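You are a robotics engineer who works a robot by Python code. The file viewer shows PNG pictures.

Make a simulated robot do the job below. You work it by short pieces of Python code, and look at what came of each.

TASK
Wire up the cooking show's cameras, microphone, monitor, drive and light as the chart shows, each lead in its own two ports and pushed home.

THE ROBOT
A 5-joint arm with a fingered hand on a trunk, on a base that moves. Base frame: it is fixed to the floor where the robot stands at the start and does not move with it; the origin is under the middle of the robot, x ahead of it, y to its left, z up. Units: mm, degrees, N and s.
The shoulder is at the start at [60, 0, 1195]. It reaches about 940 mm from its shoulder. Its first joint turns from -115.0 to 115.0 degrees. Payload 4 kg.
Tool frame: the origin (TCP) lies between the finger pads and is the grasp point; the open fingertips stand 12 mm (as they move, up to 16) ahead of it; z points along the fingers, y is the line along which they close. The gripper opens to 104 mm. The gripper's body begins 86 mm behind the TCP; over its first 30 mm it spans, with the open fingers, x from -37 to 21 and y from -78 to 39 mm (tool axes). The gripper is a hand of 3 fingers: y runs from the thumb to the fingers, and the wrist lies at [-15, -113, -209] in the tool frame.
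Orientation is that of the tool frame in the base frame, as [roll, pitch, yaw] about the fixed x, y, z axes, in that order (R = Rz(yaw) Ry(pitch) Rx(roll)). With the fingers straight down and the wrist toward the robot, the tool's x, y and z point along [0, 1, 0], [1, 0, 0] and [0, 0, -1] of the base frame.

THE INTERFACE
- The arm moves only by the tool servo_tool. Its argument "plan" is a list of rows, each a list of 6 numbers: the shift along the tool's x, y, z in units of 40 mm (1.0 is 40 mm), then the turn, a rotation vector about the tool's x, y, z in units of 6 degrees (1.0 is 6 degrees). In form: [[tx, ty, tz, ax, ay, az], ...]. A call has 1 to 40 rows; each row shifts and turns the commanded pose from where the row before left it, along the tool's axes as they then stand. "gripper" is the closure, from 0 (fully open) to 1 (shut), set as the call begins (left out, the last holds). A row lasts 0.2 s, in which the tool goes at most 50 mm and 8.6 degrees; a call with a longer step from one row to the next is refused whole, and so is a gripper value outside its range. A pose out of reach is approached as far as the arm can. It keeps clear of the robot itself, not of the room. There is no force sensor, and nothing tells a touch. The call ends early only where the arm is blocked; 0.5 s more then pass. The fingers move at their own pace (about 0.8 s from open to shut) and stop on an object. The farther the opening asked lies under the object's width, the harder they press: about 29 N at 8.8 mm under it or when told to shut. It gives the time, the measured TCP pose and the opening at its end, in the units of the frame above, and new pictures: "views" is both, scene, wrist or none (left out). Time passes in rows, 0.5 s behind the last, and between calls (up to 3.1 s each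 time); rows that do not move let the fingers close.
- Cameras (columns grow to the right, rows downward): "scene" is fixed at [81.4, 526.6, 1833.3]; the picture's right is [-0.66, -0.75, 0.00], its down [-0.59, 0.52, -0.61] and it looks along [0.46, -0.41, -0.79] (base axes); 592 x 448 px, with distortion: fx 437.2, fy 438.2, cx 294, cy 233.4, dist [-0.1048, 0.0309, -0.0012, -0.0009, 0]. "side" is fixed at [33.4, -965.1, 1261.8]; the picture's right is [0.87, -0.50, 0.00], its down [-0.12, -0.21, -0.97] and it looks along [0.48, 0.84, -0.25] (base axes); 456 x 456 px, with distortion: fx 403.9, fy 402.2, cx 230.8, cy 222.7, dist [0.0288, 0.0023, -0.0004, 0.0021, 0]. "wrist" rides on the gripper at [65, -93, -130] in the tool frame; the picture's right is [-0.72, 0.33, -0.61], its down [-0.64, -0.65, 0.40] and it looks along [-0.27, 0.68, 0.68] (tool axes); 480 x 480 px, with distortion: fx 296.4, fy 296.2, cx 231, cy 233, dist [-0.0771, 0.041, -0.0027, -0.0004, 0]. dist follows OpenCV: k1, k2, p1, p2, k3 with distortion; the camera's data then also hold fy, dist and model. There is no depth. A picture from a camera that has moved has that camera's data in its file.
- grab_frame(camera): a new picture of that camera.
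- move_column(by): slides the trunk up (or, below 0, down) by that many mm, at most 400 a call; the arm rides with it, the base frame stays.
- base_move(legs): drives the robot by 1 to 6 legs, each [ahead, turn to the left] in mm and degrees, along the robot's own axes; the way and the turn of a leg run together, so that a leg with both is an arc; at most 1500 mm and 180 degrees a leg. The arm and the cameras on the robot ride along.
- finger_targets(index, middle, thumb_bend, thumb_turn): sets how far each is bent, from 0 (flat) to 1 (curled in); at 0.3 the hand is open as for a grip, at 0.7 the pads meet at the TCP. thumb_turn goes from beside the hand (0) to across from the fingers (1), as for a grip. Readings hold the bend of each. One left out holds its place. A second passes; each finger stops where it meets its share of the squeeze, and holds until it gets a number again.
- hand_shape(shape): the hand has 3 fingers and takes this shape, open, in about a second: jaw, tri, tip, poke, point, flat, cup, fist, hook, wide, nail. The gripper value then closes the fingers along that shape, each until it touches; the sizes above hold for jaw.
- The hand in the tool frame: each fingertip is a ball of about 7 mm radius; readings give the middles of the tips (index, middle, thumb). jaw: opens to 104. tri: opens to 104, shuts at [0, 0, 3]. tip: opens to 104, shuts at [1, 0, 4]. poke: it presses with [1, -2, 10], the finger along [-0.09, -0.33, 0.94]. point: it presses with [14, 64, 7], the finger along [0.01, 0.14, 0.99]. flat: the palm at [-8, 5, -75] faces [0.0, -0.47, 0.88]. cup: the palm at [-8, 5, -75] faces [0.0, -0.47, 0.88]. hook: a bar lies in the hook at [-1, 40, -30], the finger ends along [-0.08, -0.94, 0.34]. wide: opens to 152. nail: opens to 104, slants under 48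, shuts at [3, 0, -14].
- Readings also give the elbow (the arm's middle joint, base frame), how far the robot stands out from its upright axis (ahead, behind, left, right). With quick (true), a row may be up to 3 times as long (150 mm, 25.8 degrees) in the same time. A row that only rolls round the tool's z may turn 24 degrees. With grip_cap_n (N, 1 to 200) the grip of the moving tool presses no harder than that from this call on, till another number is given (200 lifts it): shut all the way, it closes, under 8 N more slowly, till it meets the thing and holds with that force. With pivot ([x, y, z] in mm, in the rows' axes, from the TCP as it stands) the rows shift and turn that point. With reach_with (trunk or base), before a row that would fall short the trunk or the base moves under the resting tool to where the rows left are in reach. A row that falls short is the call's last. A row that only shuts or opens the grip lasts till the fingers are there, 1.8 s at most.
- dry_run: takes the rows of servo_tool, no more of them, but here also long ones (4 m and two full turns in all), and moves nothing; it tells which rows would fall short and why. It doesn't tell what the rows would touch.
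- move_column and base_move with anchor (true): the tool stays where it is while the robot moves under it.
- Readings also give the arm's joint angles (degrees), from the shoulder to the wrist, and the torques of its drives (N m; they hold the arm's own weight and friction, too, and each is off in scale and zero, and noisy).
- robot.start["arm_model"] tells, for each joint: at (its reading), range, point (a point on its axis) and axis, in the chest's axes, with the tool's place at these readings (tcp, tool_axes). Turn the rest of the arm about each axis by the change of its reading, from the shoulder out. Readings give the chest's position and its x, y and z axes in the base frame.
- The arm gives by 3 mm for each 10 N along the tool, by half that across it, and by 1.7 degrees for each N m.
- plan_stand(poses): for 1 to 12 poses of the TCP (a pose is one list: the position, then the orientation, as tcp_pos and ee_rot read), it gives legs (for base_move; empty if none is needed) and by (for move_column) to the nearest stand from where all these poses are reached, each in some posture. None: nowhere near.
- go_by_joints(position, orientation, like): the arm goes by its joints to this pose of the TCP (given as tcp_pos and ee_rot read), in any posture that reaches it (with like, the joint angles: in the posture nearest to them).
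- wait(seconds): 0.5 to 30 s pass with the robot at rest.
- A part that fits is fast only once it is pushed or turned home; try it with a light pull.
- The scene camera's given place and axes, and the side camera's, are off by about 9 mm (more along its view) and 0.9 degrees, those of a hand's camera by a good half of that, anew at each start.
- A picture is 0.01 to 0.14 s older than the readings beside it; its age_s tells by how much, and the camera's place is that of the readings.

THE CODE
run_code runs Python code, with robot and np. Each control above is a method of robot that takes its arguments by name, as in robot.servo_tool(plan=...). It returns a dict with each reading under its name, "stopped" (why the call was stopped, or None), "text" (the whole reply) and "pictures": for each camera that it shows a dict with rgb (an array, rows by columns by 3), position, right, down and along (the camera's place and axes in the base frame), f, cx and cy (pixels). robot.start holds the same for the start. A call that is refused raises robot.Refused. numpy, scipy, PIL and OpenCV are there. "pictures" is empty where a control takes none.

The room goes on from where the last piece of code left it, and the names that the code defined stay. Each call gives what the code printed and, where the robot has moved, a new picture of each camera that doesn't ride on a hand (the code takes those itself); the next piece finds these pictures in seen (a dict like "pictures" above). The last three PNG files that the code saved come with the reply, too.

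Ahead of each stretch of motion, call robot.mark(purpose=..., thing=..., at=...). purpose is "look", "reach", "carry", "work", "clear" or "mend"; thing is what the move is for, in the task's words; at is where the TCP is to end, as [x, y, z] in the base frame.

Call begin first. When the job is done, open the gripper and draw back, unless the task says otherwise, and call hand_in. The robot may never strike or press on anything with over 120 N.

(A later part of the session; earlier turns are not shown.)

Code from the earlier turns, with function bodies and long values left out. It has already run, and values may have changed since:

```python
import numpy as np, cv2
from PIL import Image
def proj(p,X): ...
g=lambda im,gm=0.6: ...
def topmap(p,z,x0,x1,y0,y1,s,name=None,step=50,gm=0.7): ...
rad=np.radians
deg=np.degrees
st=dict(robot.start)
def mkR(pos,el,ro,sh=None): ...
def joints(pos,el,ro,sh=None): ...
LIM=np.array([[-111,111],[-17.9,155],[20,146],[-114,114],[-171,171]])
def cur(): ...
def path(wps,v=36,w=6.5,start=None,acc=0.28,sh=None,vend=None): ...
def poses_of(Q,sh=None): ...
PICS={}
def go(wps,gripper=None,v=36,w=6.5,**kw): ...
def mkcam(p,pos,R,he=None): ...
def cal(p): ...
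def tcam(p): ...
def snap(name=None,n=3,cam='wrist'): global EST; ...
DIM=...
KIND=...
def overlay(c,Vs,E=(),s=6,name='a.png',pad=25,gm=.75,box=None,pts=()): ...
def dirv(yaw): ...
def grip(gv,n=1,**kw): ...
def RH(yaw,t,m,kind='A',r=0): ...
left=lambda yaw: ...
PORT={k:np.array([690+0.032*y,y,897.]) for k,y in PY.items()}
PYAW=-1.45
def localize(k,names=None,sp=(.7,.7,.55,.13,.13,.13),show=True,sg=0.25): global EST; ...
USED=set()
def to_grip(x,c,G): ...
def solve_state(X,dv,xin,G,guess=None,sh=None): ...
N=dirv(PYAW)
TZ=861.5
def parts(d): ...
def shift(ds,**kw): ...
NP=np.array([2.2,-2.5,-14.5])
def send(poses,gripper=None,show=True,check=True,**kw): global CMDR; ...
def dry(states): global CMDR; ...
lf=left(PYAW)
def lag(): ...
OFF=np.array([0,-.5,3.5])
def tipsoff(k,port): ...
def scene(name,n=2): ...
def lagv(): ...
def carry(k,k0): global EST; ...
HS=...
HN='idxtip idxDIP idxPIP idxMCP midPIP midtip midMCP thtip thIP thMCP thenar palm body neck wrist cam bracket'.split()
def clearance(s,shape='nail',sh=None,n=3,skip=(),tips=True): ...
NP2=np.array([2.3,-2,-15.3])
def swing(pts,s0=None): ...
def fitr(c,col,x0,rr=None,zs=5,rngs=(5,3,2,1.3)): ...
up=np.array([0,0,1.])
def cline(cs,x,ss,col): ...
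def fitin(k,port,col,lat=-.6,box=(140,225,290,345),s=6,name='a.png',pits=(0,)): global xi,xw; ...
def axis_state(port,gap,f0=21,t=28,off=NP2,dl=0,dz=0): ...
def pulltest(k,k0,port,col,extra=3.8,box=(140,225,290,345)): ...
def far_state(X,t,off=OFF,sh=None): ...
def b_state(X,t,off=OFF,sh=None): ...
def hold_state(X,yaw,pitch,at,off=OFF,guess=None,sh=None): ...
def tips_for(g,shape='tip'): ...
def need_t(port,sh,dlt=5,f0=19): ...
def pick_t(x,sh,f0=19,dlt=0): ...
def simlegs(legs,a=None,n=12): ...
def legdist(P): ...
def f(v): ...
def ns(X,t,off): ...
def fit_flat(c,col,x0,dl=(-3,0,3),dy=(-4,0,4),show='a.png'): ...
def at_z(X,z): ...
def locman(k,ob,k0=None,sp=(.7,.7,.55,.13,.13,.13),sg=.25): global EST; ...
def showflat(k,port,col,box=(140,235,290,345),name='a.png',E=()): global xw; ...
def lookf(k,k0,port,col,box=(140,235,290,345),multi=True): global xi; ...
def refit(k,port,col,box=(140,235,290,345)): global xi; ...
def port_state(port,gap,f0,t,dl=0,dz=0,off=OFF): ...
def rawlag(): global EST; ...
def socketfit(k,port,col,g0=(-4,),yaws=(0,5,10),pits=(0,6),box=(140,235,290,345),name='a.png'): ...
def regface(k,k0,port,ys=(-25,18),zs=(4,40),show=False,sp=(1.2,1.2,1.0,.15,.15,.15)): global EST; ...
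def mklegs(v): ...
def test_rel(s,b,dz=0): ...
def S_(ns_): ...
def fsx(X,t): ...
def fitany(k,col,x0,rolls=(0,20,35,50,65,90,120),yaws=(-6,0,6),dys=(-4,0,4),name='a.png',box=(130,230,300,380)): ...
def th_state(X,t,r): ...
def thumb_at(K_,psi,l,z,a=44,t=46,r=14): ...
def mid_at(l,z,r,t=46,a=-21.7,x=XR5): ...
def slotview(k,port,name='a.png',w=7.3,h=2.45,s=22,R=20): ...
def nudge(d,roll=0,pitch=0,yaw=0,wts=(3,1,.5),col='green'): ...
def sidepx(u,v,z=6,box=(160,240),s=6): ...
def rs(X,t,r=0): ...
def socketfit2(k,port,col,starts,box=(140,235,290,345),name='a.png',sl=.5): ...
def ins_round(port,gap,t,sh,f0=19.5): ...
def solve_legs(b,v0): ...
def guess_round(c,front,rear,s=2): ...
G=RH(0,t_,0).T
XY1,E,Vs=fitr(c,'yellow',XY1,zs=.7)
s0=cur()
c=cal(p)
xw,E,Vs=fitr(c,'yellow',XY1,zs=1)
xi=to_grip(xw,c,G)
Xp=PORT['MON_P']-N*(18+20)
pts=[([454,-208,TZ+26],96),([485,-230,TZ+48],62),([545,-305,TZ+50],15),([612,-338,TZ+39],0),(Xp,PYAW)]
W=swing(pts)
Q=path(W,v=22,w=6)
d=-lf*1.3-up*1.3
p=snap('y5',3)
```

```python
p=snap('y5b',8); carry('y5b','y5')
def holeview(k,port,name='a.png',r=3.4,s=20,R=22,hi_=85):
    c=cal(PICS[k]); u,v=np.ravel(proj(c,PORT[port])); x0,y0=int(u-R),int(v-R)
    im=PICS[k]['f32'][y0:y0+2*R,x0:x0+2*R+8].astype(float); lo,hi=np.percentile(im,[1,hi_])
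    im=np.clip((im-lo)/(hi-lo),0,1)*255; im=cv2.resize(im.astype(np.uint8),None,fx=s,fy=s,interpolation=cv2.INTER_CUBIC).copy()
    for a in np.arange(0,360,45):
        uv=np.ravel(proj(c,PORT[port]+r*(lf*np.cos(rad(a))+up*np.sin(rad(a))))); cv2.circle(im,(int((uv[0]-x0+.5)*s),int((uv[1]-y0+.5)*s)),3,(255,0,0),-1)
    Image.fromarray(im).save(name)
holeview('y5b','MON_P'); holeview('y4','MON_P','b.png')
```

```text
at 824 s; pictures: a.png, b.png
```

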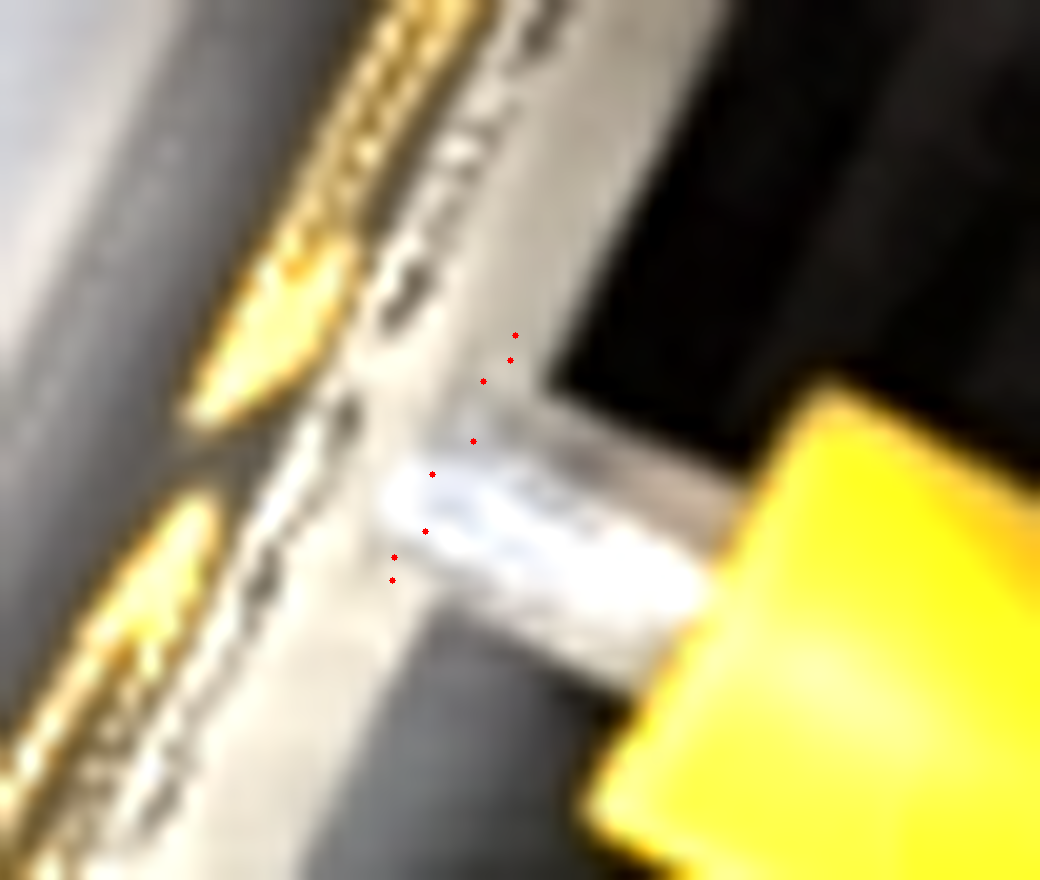

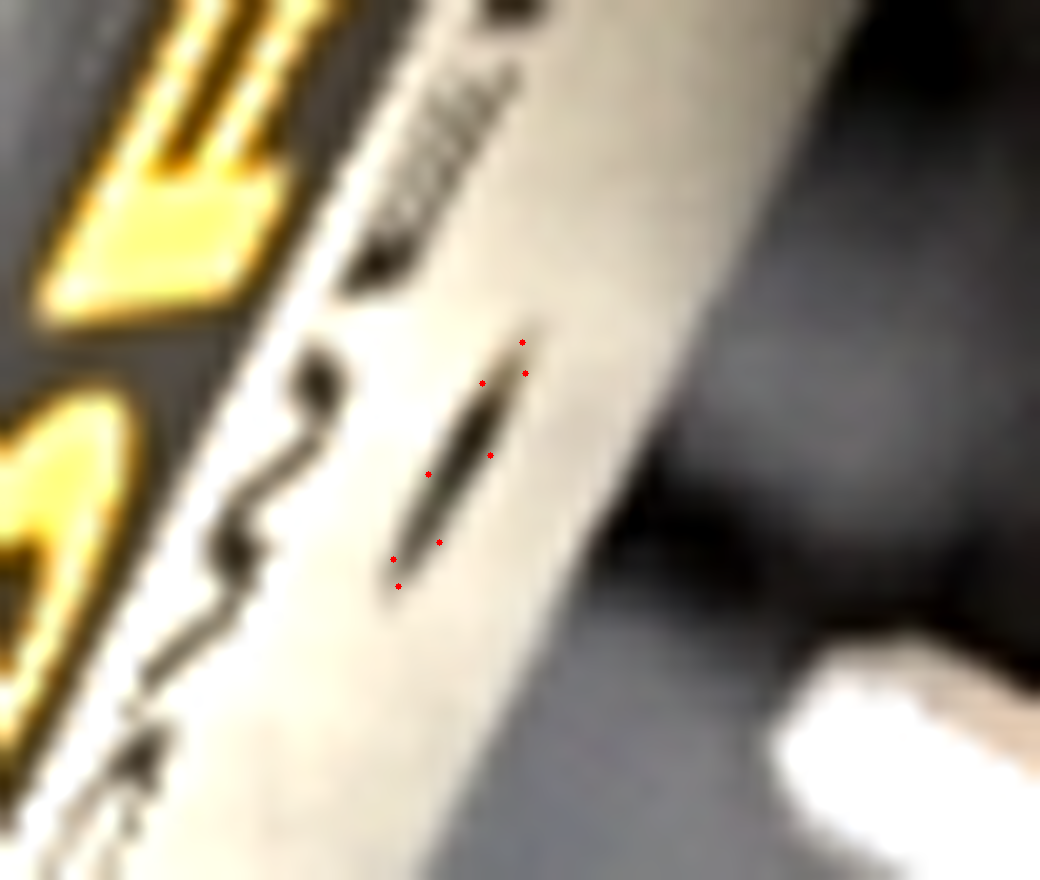

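```python
shift([-up*.6+N*.8,-up*.3+N*2.5,up*1.0+N*4.5],grip_cap_n=8)
p=snap('y6',3)
if localize('y6') is None: carry('y6','y5')
im=fitin('y6','MON_P','yellow',pits=(0,-5),box=(140,225,290,335)); holeview('y6','MON_P','b.png')
```

```text
t=825.1 n=3 tcp=[ 663.6 -335.2  881. ] err=[-2.26 -1.69 -0.19] rot=[ 0.1  -0.15  0.01] w=6.1 tips=[3.0, 8.1, -14.7],[1.7, -12.3, -16.2] q=[-70.6, 63.8, 0.0, 84.6, 0.0, 13.5, 119.2] tq=[0.53, -25.51, 0.21, -7.98, -0.04, -1.68, 0.15]
xi [13.54  3.92 15.47  4.21  6.91 -0.28] [0.21] tips [-16.84 -10.82   1.3  -16.97   9.65   2.36] 
  world [ 676.88 -341.36  894.91   -3.12    8.61   44.  ] front [-6.64  0.57  1.92] tip [2.75 0.3  3.34] lag [ 2.36 -1.35  0.22] []
at 825 s; pictures: scene, side, a.png, b.png
```

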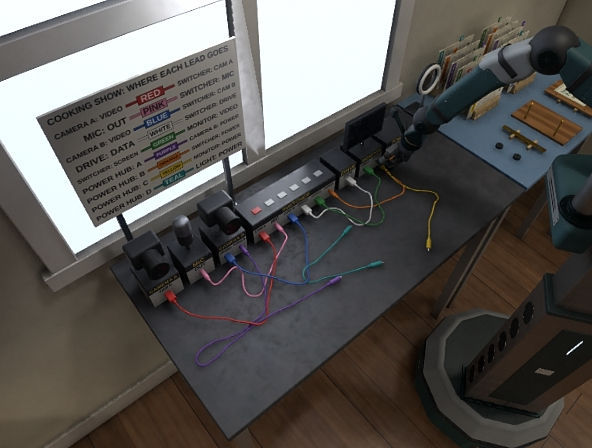

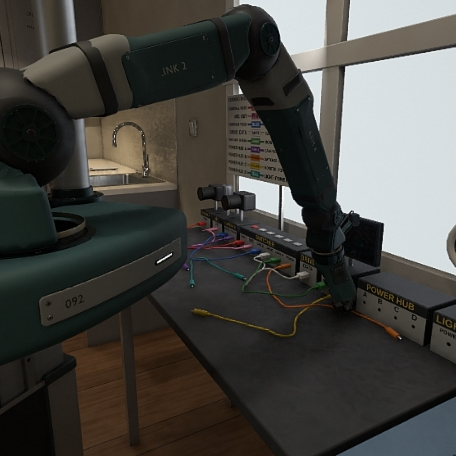

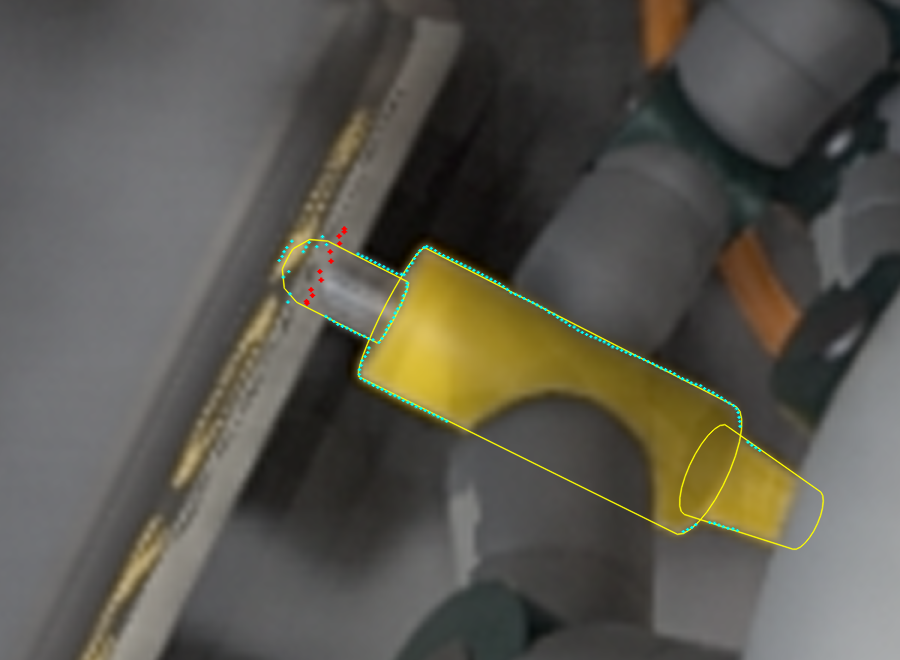

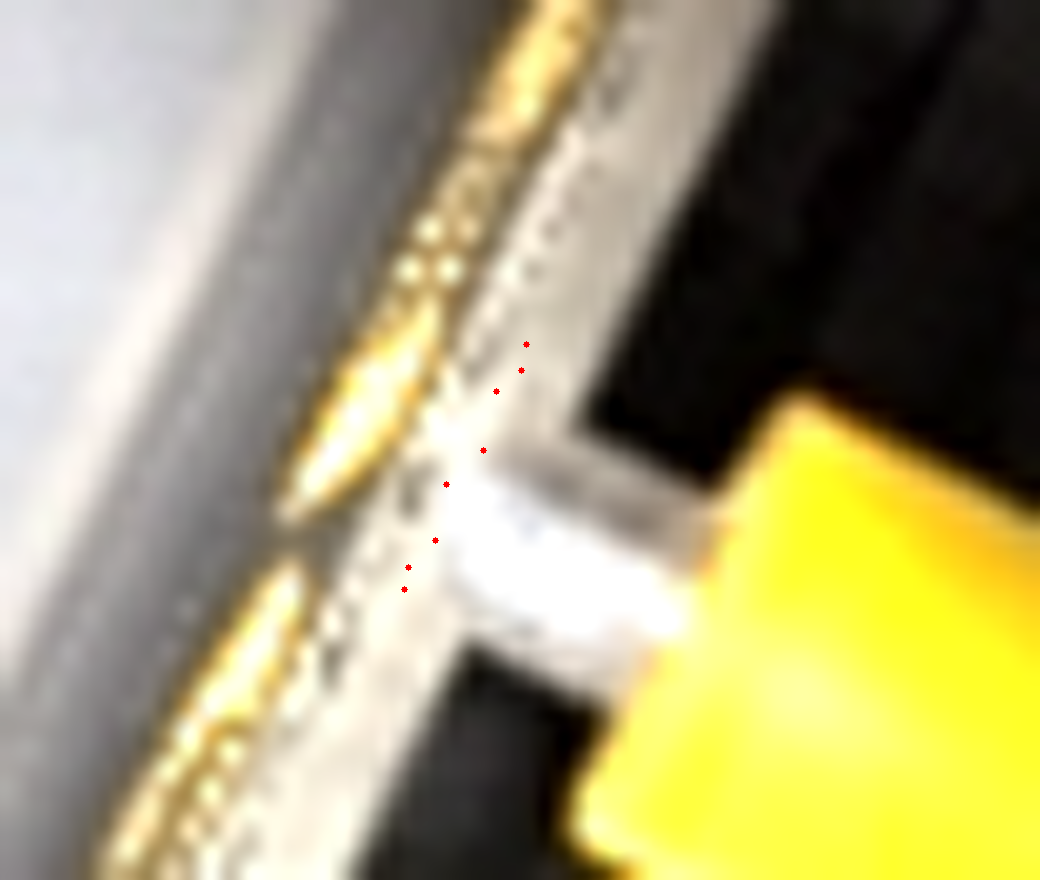

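```python
u=np.ravel(proj(cal(PICS['y6']),PORT['MON_P'])); 
regface('y6','y4','MON_P',ys=(-15,40),zs=(10,46))
print(np.ravel(proj(cal(PICS['y6']),PORT['MON_P']))-u, tipsoff('y6','MON_P'), tipsoff('y5','MON_P'),tipsoff('y4','MON_P'))
x,XW=socketfit2('y6','MON_P','yellow',[(-6.3,0,0,0),(-6.3,-3,8,0),(-6.3,0,14,0)],box=(140,225,290,335))
```

```text
regface y6 [-0.45  0.32 -0.66  0.07 -0.27 -3.51] rms 0.74
[-2.88  0.98] [[-24.0, -7.2, -7.8], [-25.2, 7.0, 7.0]] [[-24.4, -8.9, -9.9], [-26.2, 7.4, 6.2]] [[-37.6, -7.9, -9.5], [-39.6, 8.4, 6.6]]
55.2 [-7.38 -0.06 -0.34 -3.77  1.42 21.63] [0.27] [[-16.3, -10.6, -3.2], [-18.0, 7.9, 5.4]]
55.2 [-7.38 -0.06 -0.39 -3.76  1.42 -0.74] [0.27] [[-16.3, -8.6, -6.9], [-18.0, 5.3, 8.1]]
55.0 [ -7.39  -0.06  -0.37  -3.74   1.42 -13.98] [0.25] [[-16.3, -6.7, -8.7], [-18.0, 3.3, 9.1]]
at 825 s; pictures: a.png
```

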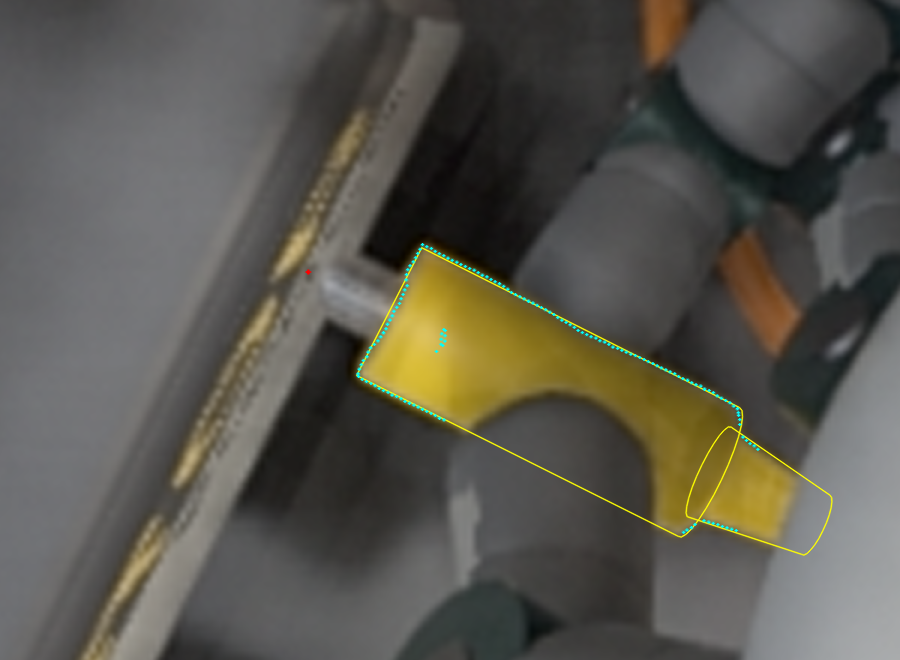

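```python
import inspect
carry('y6','y5')
print(tipsoff('y6','MON_P'), lag(), cur(), st['gripper_width'])
p=snap('y7',3); carry('y7','y6')
Image.fromarray(PICS['y7']['rgb']).resize((960,960),Image.BICUBIC).save('b.png')
holeview('y7','MON_P',name='a.png',R=30,s=14)
```

```text
[[-22.5, -7.7, -7.1], [-24.5, 6.4, 7.7]] [ 2.36 -1.35  0.22] [ 663.7  -333.15  880.87   71.89  119.09] 6.1
at 825 s; pictures: scene, side, b.png, a.png
```

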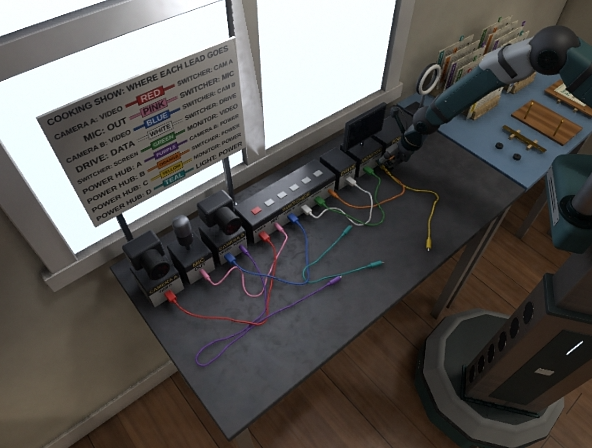

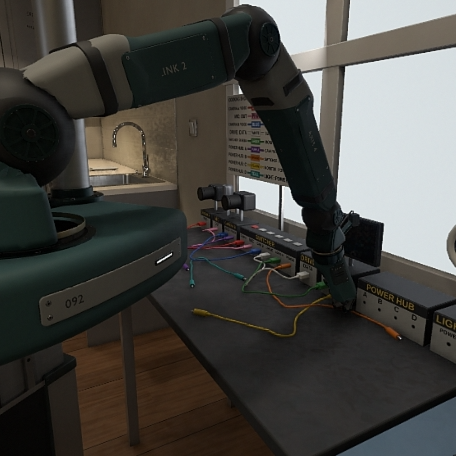

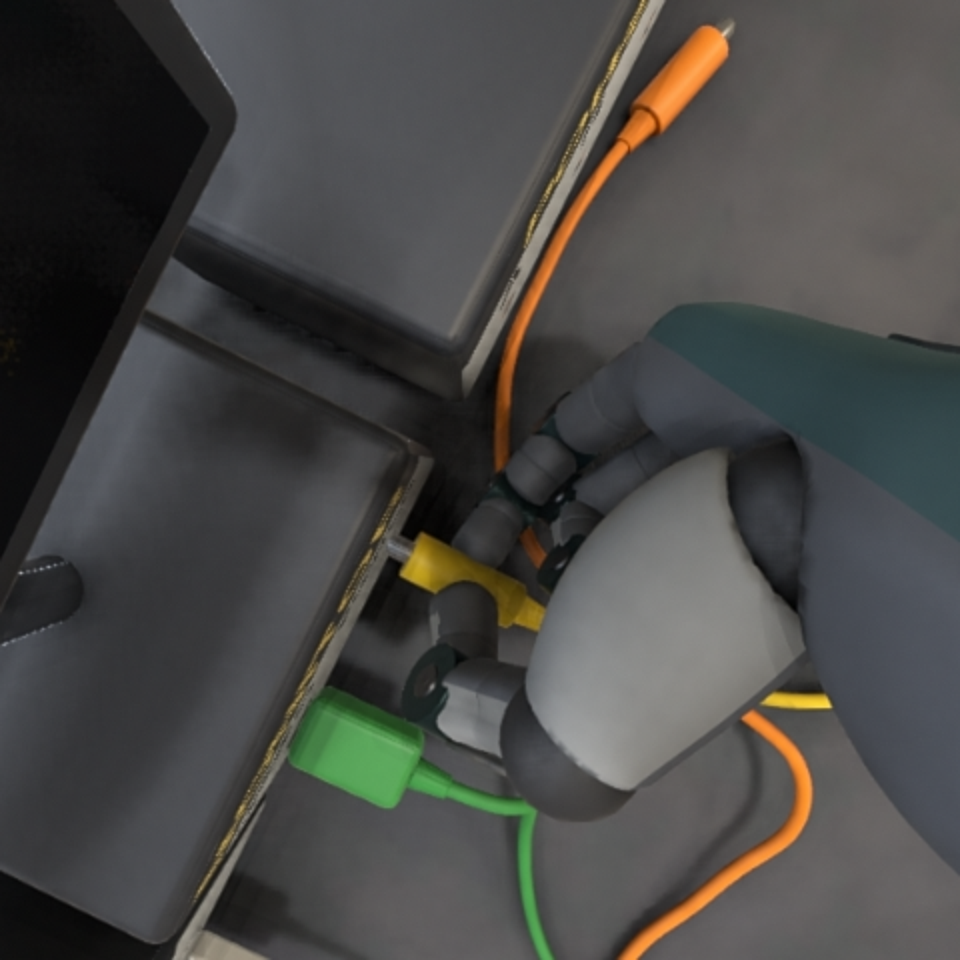

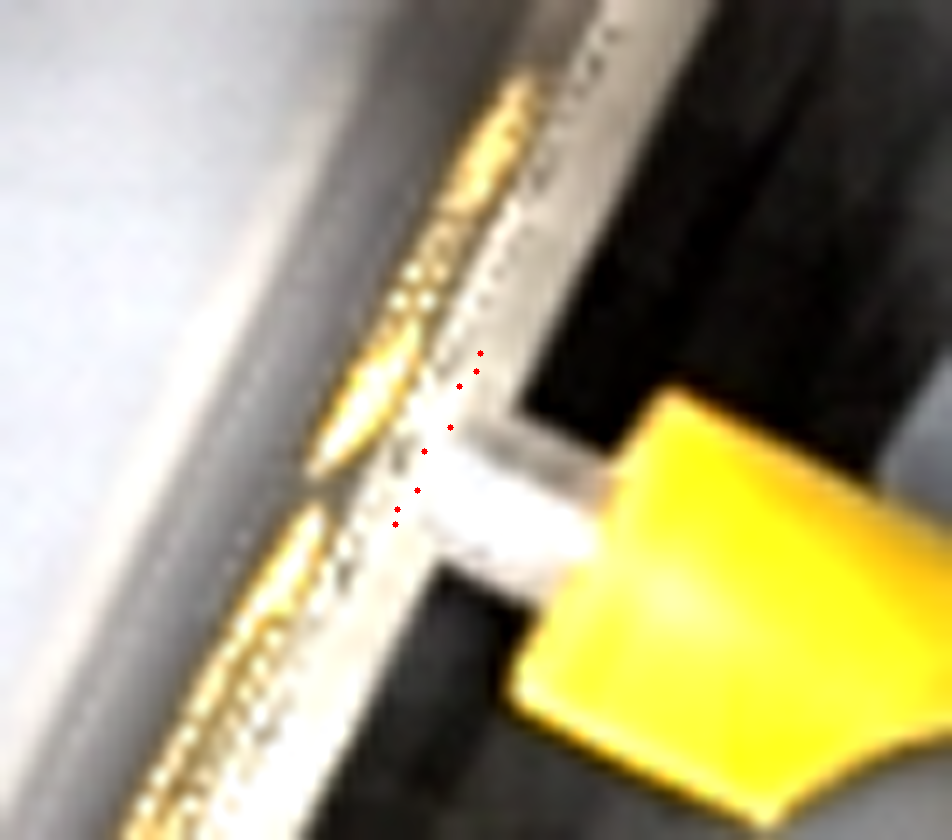

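```python
s0=cur()
robot.mark(purpose='work',thing='yellow lead',at=[float(v) for v in s0[:3]+N*7])
shift([N*1+lf*.3,N*4+lf*.5+up*.2,N*8+lf*.6+up*.4,N*11+lf*.6+up*.5],gripper=1.0,grip_cap_n=26)
p=snap('y8',3); carry('y8','y7')
print(tipsoff('y8','MON_P'), lag())
Image.fromarray(PICS['y8']['rgb']).resize((960,960),Image.BICUBIC).save('b.png')
holeview('y8','MON_P',name='a.png',R=30,s=14)
```

```text
t=826.2 n=4 tcp=[ 671.7 -333.9  881.2] err=[-3.01 -1.07 -0.17] rot=[-0.07  0.2   0.03] w=4.9 tips=[3.3, 9.2, -12.5],[0.5, -11.4, -15.8] q=[-70.4, 64.6, 0.0, 82.5, 0.0, 15.1, 119.0] tq=[2.06, -27.21, 0.26, -11.09, -0.02, -2.93, 0.3]
[[-13.4, -7.1, -8.7], [-17.3, 6.4, 7.0]] [ 5.1  -0.62  0.49]
at 826 s; pictures: scene, side, b.png, a.png
```

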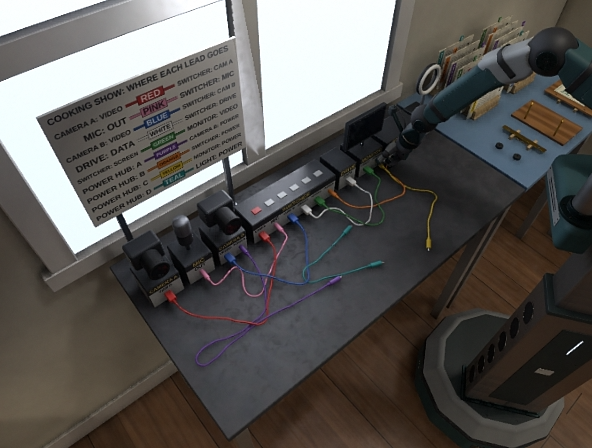

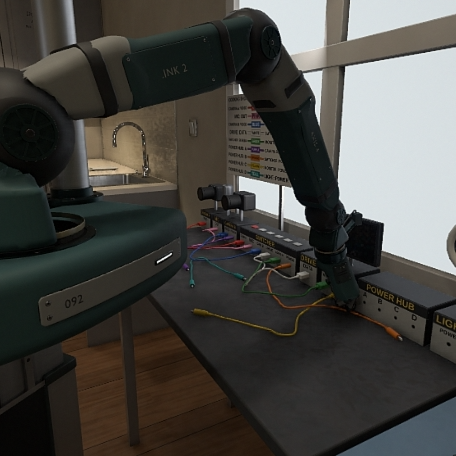

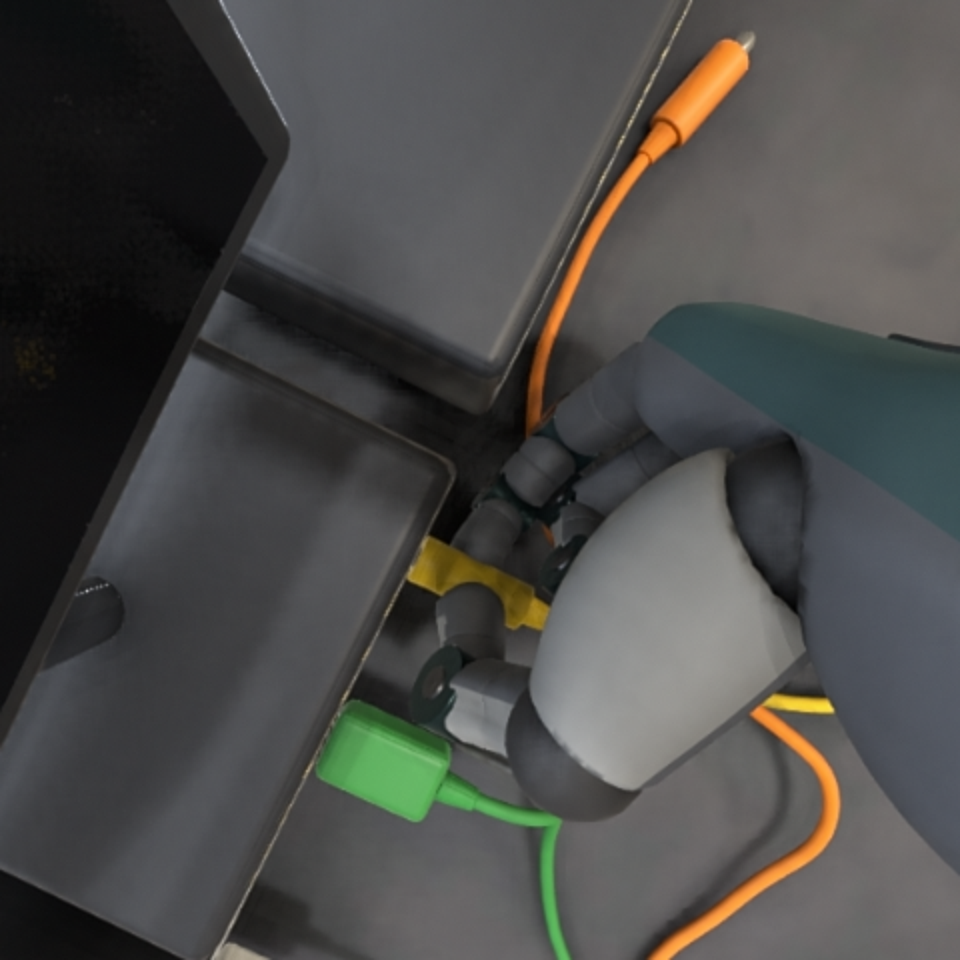

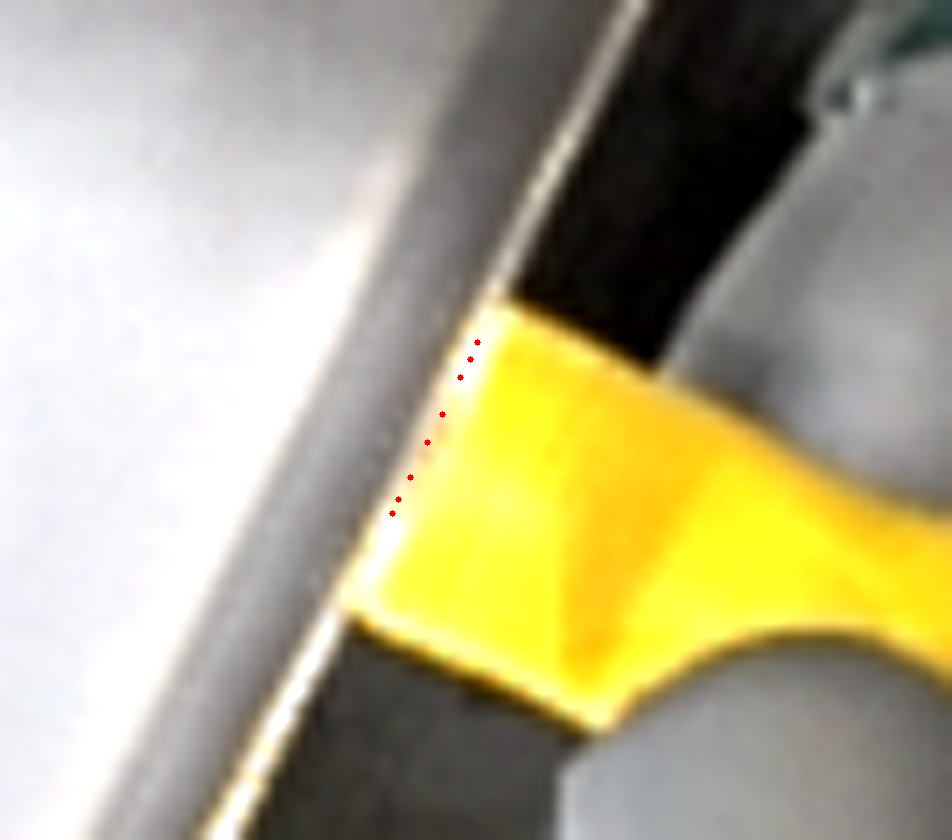

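```python
L_=lagv(); shift([-L_*.6,-L_-N*2,-L_-N*4.2])
p=snap('y9',3); carry('y9','y8')
print(tipsoff('y9','MON_P'), lag())
Image.fromarray(PICS['y9']['rgb']).resize((960,960),Image.BICUBIC).save('b.png')
holeview('y9','MON_P',name='a.png',R=30,s=14)
```

```text
t=827.3 n=3 tcp=[ 669.5 -334.2  881.1] err=[ 6.98 -1.71  0.19] rot=[ 0.11 -0.29 -0.27] w=3.8 tips=[3.8, 8.9, -13.4],[2.0, -11.5, -14.6] q=[-70.7, 64.0, 0.0, 83.6, 0.0, 14.2, 119.2] tq=[-2.3, -21.94, 0.27, -4.89, 0.0, 0.12, -0.09]
[[-15.5, -7.6, -6.9], [-17.8, 6.8, 7.6]] [-1.61  0.28 -0.54]
at 827 s; pictures: scene, side, b.png, a.png
```

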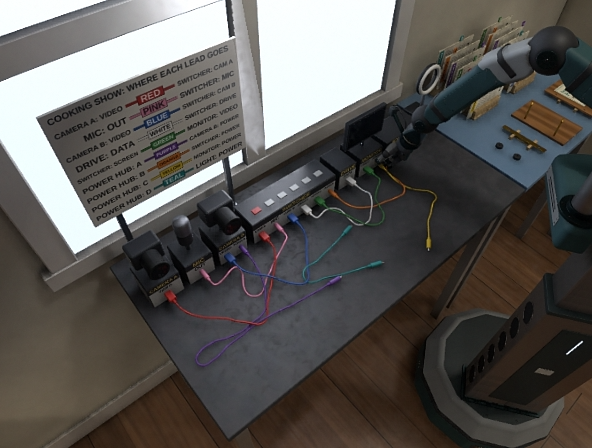

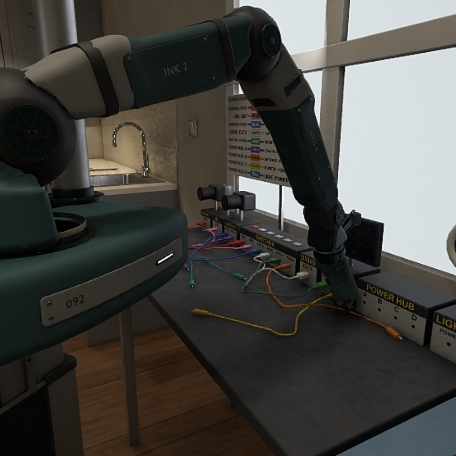

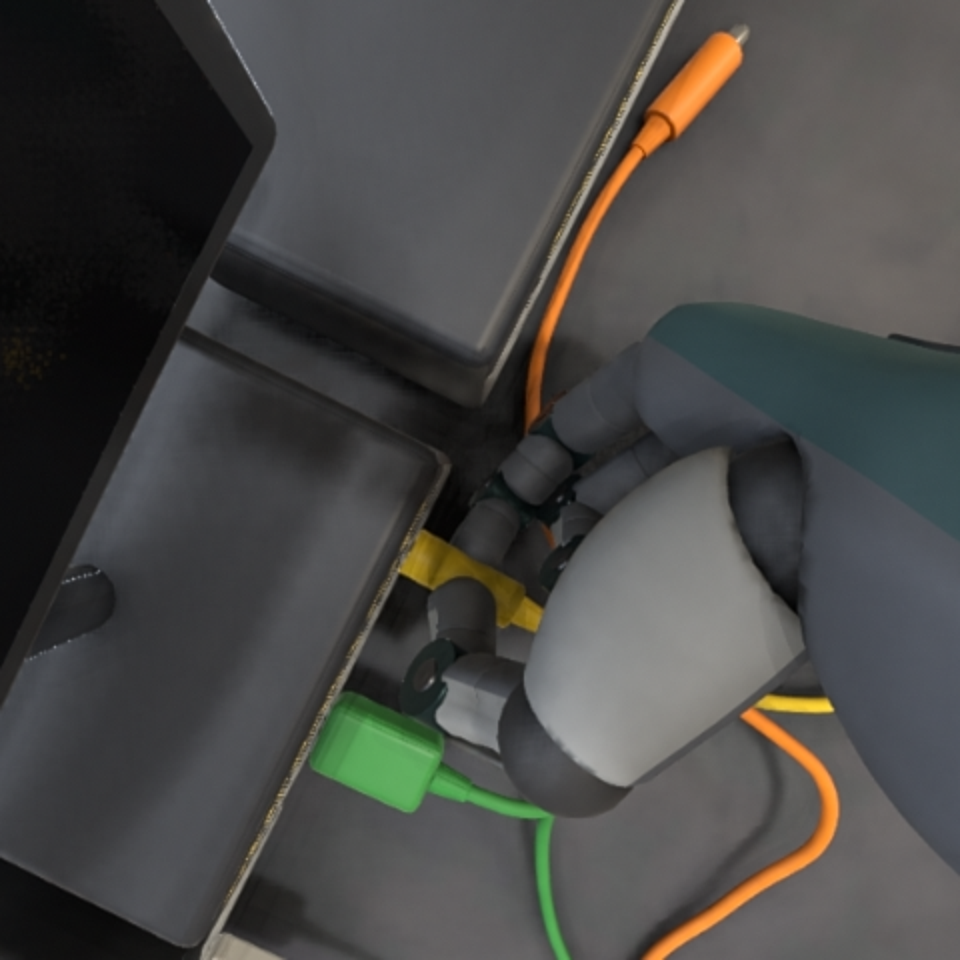

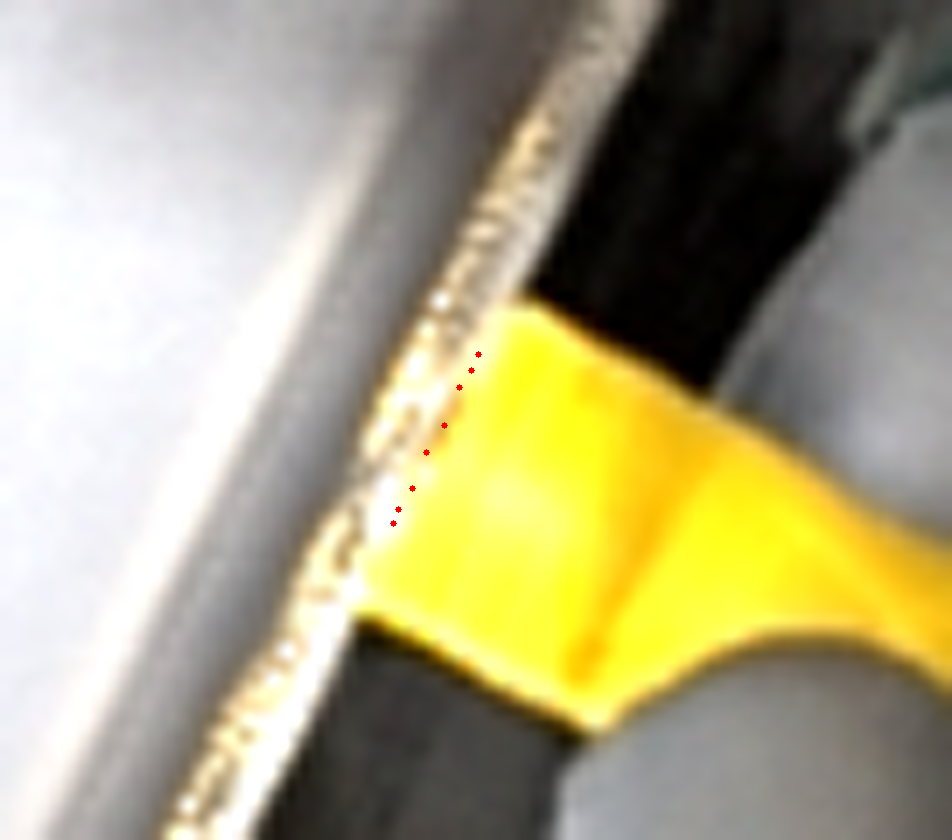

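```python
USED.add('MON_P') if isinstance(USED,set) else USED.append('MON_P')
print(NP,NP2,OFF,DIM,KIND)
```

```text
[  2.2  -2.5 -14.5] [  2.3  -2.  -15.3] [ 0.  -0.5  3.5] {'barrel': {'L': 29.6, 'r': 5.85, 'pin': 9.5, 'pr': 2.75, 'r0': 4.1, 'r1': 2.7}, 'jack': {'L': 29.7, 'r': 6.0, 'pin': 14.0, 'pr': 1.5, 'r0': 4.1, 'r1': 2.7}, 'hdmi': {'L': 29.5, 'w': 18.8, 'h': 11.7, 'pin': 8, 'pw': 14, 'ph': 4, 'e': 2.4, 'r0': 4.1, 'r1': 2.7}, 'usb': {'L': 29.5, 'w': 18.8, 'h': 11.7, 'pin': 8, 'pw': 12, 'ph': 4, 'e': 2.4, 'r0': 4.1, 'r1': 2.7}} {'purple': 'barrel', 'orange': 'barrel', 'yellow': 'barrel', 'teal': 'barrel', 'pink': 'jack', 'red': 'hdmi', 'blue': 'hdmi', 'green': 'hdmi', 'white': 'usb'}
at 827 s; pictures: none, as the robot has not moved
```

```python
cs=scene('sc90',4)
topmap(cs,TZ+4,280,740,-680,500,1.2,name='a.png')
c=cal(PICS['y9'])
topmap(c,TZ+4,480,720,-660,-220,2.2,name='b.png')
xo=guess_round(c,(737,36),(660,125)); print(xo)
xo,E,_=fitr(c,'orange',xo)
print({k:v.round(1).tolist() for k,v in PORT.items()})
```

```text
[ 660.91 -517.11  867.35 -105.6     0.      0.  ]
plug [ 661.97 -510.14   11.91 -106.75    7.97    0.  ] [0.1] tips [[-155.7, -40.7, 12.7], [-168.9, -46.7, 27.2]]
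{'CAMA': [701.1, 399.2, 893.0], 'MIC': [698.5, 297.1, 893.0], 'CAMB_V': [696.6, 218.6, 893.0], 'CAMB_P': [695.4, 174.5, 893.0], 'SW_A': [693.8, 107.8, 893.0], 'SW_MIC': [692.6, 57.8, 893.0], 'SW_B': [691.5, 7.8, 893.0], 'SW_DRIVE': [690.3, -42.2, 893.0], 'SW_SCREEN': [689.2, -92.2, 893.0], 'SW_POWER': [688.0, -142.2, 893.0], 'DRIVE': [686.3, -217.1, 893.0], 'MON_V': [684.6, -292.1, 893.0], 'MON_P': [683.5, -342.1, 893.0], 'HUB_A': [682.0, -407.1, 892.9], 'HUB_B': [681.1, -447.1, 892.9], 'HUB_C': [680.1, -487.1, 893.0], 'HUB_D': [679.3, -527.1, 893.0], 'LIGHT': [677.7, -597.0, 893.0]}
at 827 s; pictures: a.png, b.png
```

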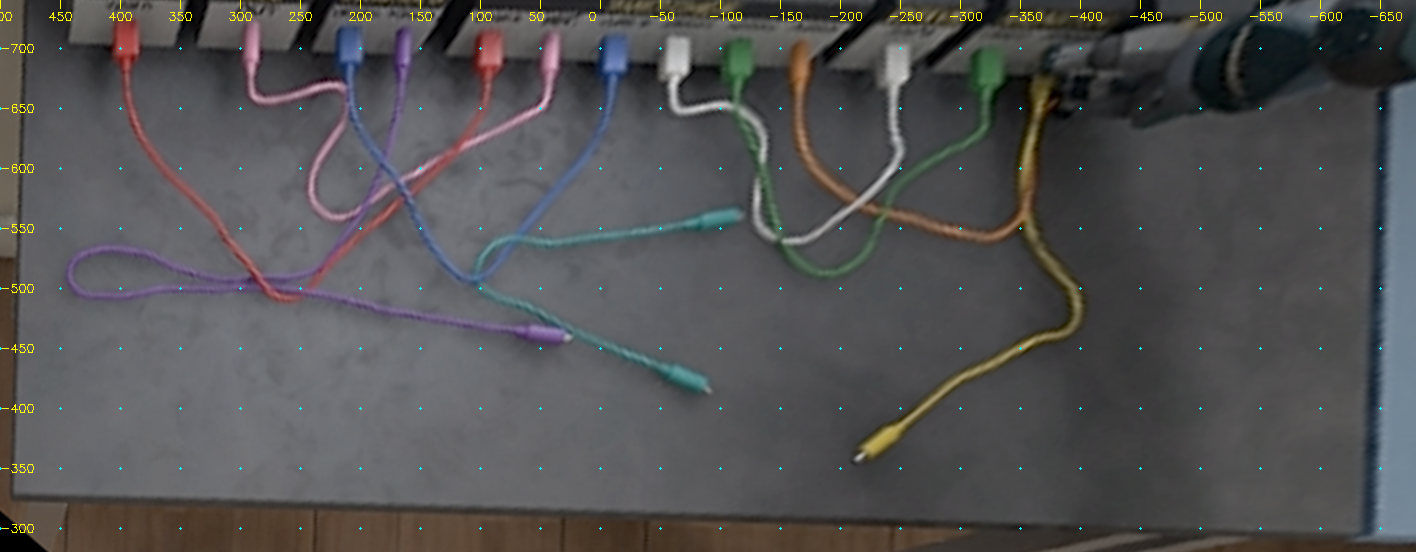

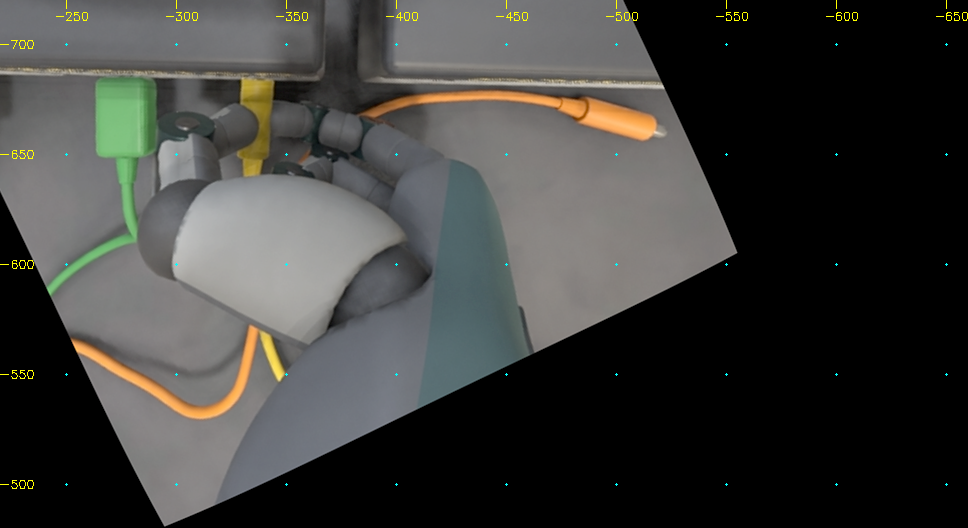

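```python
print(LIM,HN,HS['nail'],HS.keys())
p=PICS['y9']; c=tcam(p); m=(p['tips'][0]+p['tips'][2])/2
ims=[]
for t,f0 in ((20,19),(30,19),(20,12),(35,14)):
    Gb=RH(0,t,0,'B').T; ax=Gb@np.array([1,0,0.]); 
    Vs=[(Gb@(V+[f0,0,0]).T).T+m for V in parts(DIM['barrel'])]
    im=overlay(c,Vs,np.zeros((0,2)),s=4,name=None,box=np.array([190,230,330,370])); ims.append(im)
Image.fromarray(np.vstack([np.hstack(ims[:2]),np.hstack(ims[2:])])).save('a.png')
```

```text
[[-111.   111. ]
 [ -17.9  155. ]
 [  20.   146. ]
 [-114.   114. ]
 [-171.   171. ]] ['idxtip', 'idxDIP', 'idxPIP', 'idxMCP', 'midPIP', 'midtip', 'midMCP', 'thtip', 'thIP', 'thMCP', 'thenar', 'palm', 'body', 'neck', 'wrist', 'cam', 'bracket'] [((3, 12, -13), 7), ((4, 26, -18), 8), ((5, 42, -38), 10), ((8, 28, -75), 14), ((-10, 27, -26), 9), ((-9, -3, -50), 8), ((-12, 28, -75), 14), ((2, -14, -13), 7), ((3, -32, -24), 10), ((4, -40, -55), 19), ((0, -42, -85), 22), ((-6, 5, -95), 30), ((-8, -35, -120), 35), ((-12, -75, -160), 38), ((-15, -113, -209), 52), ((68, -92, -132), 21), ((40, -90, -150), 11)] dict_keys(['nail', 'tip'])
at 827 s; pictures: a.png
```

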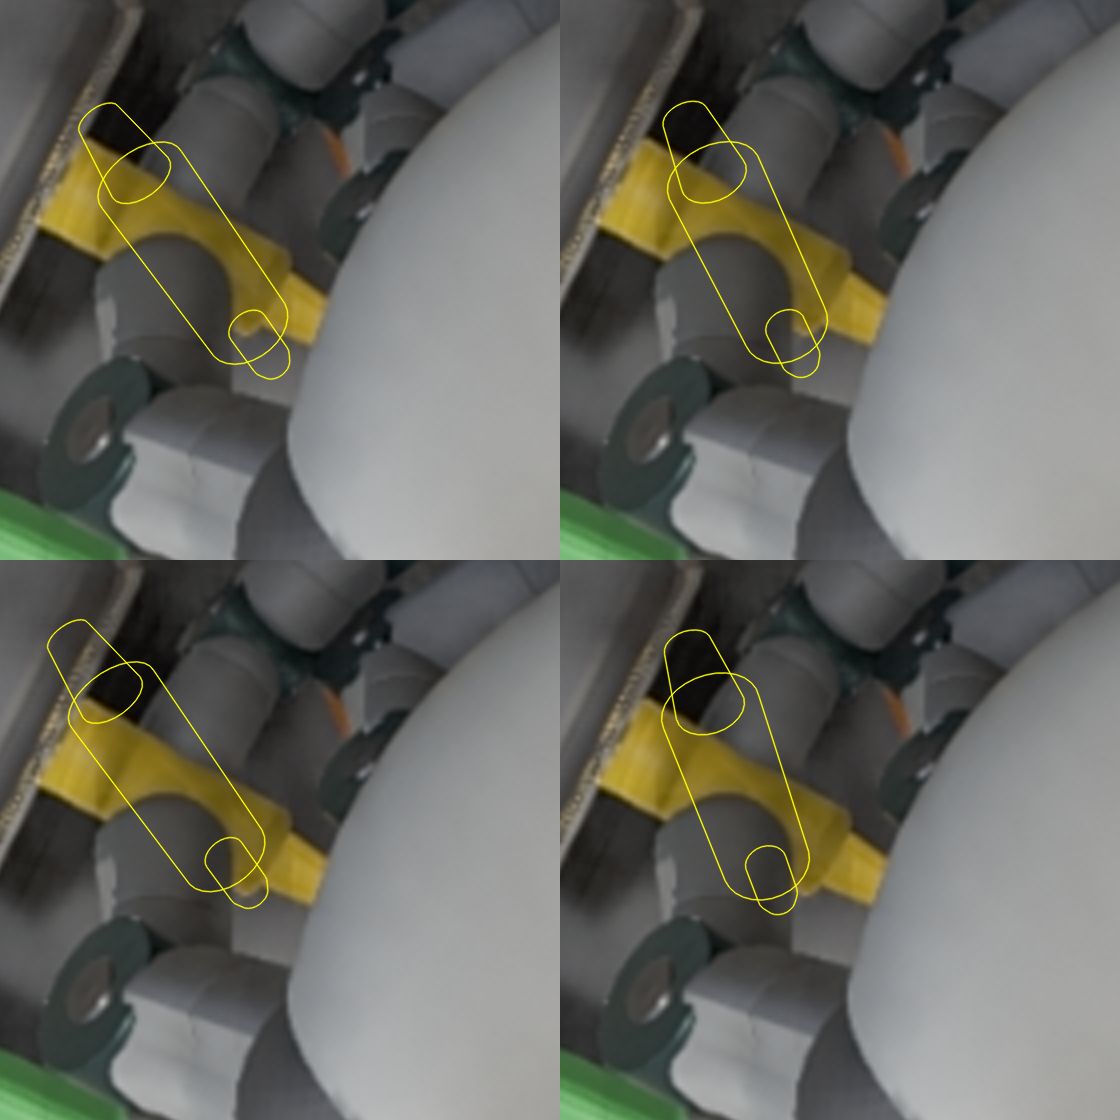

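```python
def ins_B(port,gap,t,sh=None,f0=19.5,off=NP2,dl=0,dz=0,guess=None):
    Gt=RH(0,t,0,'B').T; xin=np.r_[off@Gt+[f0,0,0],0,0,0]
    return solve_state(PORT[port]-N*gap+lf*dl+[0,0,dz],N,xin,Gt,guess=np.r_[PORT[port]-N*20,70,-100] if guess is None else guess,sh=sh)
p=PICS['y9']; m=(p['tips'][0]+p['tips'][2])/2
for port in ('HUB_A','HUB_B','LIGHT'):
  for t in (5,15,25):
    s=ins_B(port,0,t); R=mkR(s[:3],s[3],s[4]); print(port,t,s.round(1),joints(s[:3],s[3],s[4]).round(0),clearance(s,n=4),'roll',deg(np.arcsin(R[2,1])).round(0))
ims=[]
for port,t,gap in (('HUB_B',15,22),('HUB_B',15,11),('HUB_A',15,11),('LIGHT',15,11)):
    s=ins_B(port,gap,t); R=mkR(s[:3],s[3],s[4]); c=mkcam(p,s[:3],R); Gb=RH(0,t,0,'B').T
    Vs=[s[:3]+((Gb@(V+[19.5,0,0]).T).T+NP2)@R.T for V in parts(DIM['barrel'])]
    a=np.linspace(0,2*np.pi,9)[:-1]; pts=[PORT[k]+3.4*(np.cos(u)*lf+up*np.sin(u)) for k in ('MON_V','MON_P','HUB_A','HUB_B','HUB_C','HUB_D','LIGHT') for u in a if (PORT[k]-c['position'])@c['along']>30]
    ims.append(overlay(c,Vs,np.zeros((0,2)),s=1.5,name=None,box=np.array([0,0,480,480]),pts=pts))
Image.fromarray(np.vstack([np.hstack(ims[:2]),np.hstack(ims[2:])])).save('a.png')
```

```text
HUB_A 5 [ 665.9 -413.9  879.6   85.9  -79.5] [-69.  74.  57.  45. -79. 645.] [(-9, 'palm', 'boxes'), (-5, 'midMCP', 'boxes'), (-2, 'midPIP', 'boxes'), (0, 'idxPIP', 'MON_P')] roll -36.0
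HUB_A 15 [ 668.5 -413.2  880.2   77.7  -85.1] [-69.  68.  70.  30. -85. 612.] [(0, 'midPIP', 'boxes'), (1, 'idxPIP', 'MON_P'), (3, 'palm', 'boxes'), (6, 'midMCP', 'boxes')] roll -35.0
HUB_A 25 [ 670.9 -412.5  881.2   69.7  -90.9] [-69.  65.  79.  16. -91. 582.] [(2, 'idxPIP', 'MON_P'), (3, 'midPIP', 'boxes'), (8, 'idxMCP', 'MON_P'), (9, 'idxDIP', 'table')] roll -35.0
HUB_B 5 [ 665.  -454.   879.6   85.9  -83. ] [-65.  72.  60.  43. -83. 638.] [(-9, 'palm', 'boxes'), (-5, 'midMCP', 'boxes'), (-2, 'midPIP', 'boxes'), (2, 'midtip', 'boxes')] roll -36.0
HUB_B 15 [ 667.6 -453.4  880.3   77.9  -88.7] [-65.  67.  72.  29. -89. 605.] [(0, 'midPIP', 'boxes'), (3, 'palm', 'boxes'), (6, 'midMCP', 'boxes'), (8, 'midtip', 'boxes')] roll -36.0
HUB_B 25 [ 670.  -452.8  881.3   69.9  -94.7] [-66.  64.  81.  15. -95. 575.] [(3, 'midPIP', 'boxes'), (8, 'idxDIP', 'table'), (10, 'thtip', 'boxes'), (11, 'idxPIP', 'table')] roll -36.0
LIGHT 5 [ 661.6 -604.2  879.8   86.   -96.6] [-52.  71.  63.  42. -97. 630.] [(-10, 'palm', 'boxes'), (-5, 'midMCP', 'boxes'), (-3, 'midPIP', 'boxes'), (1, 'wrist', 'ring')] roll -37.0
LIGHT 15 [ 664.2 -604.   880.6   78.  -102.7] [ -52.   66.   74.   27. -103.  598.] [(0, 'midPIP', 'boxes'), (2, 'palm', 'boxes'), (5, 'midMCP', 'boxes'), (8, 'idxDIP', 'table')] roll -39.0
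LIGHT 25 [ 666.5 -603.7  881.9   70.2 -109.3] [ -52.   63.   83.   14. -109.  568.] [(2, 'midPIP', 'boxes'), (6, 'idxDIP', 'table'), (7, 'idxPIP', 'table'), (10, 'idxtip', 'boxes')] roll -41.0
at 827 s; pictures: a.png
```

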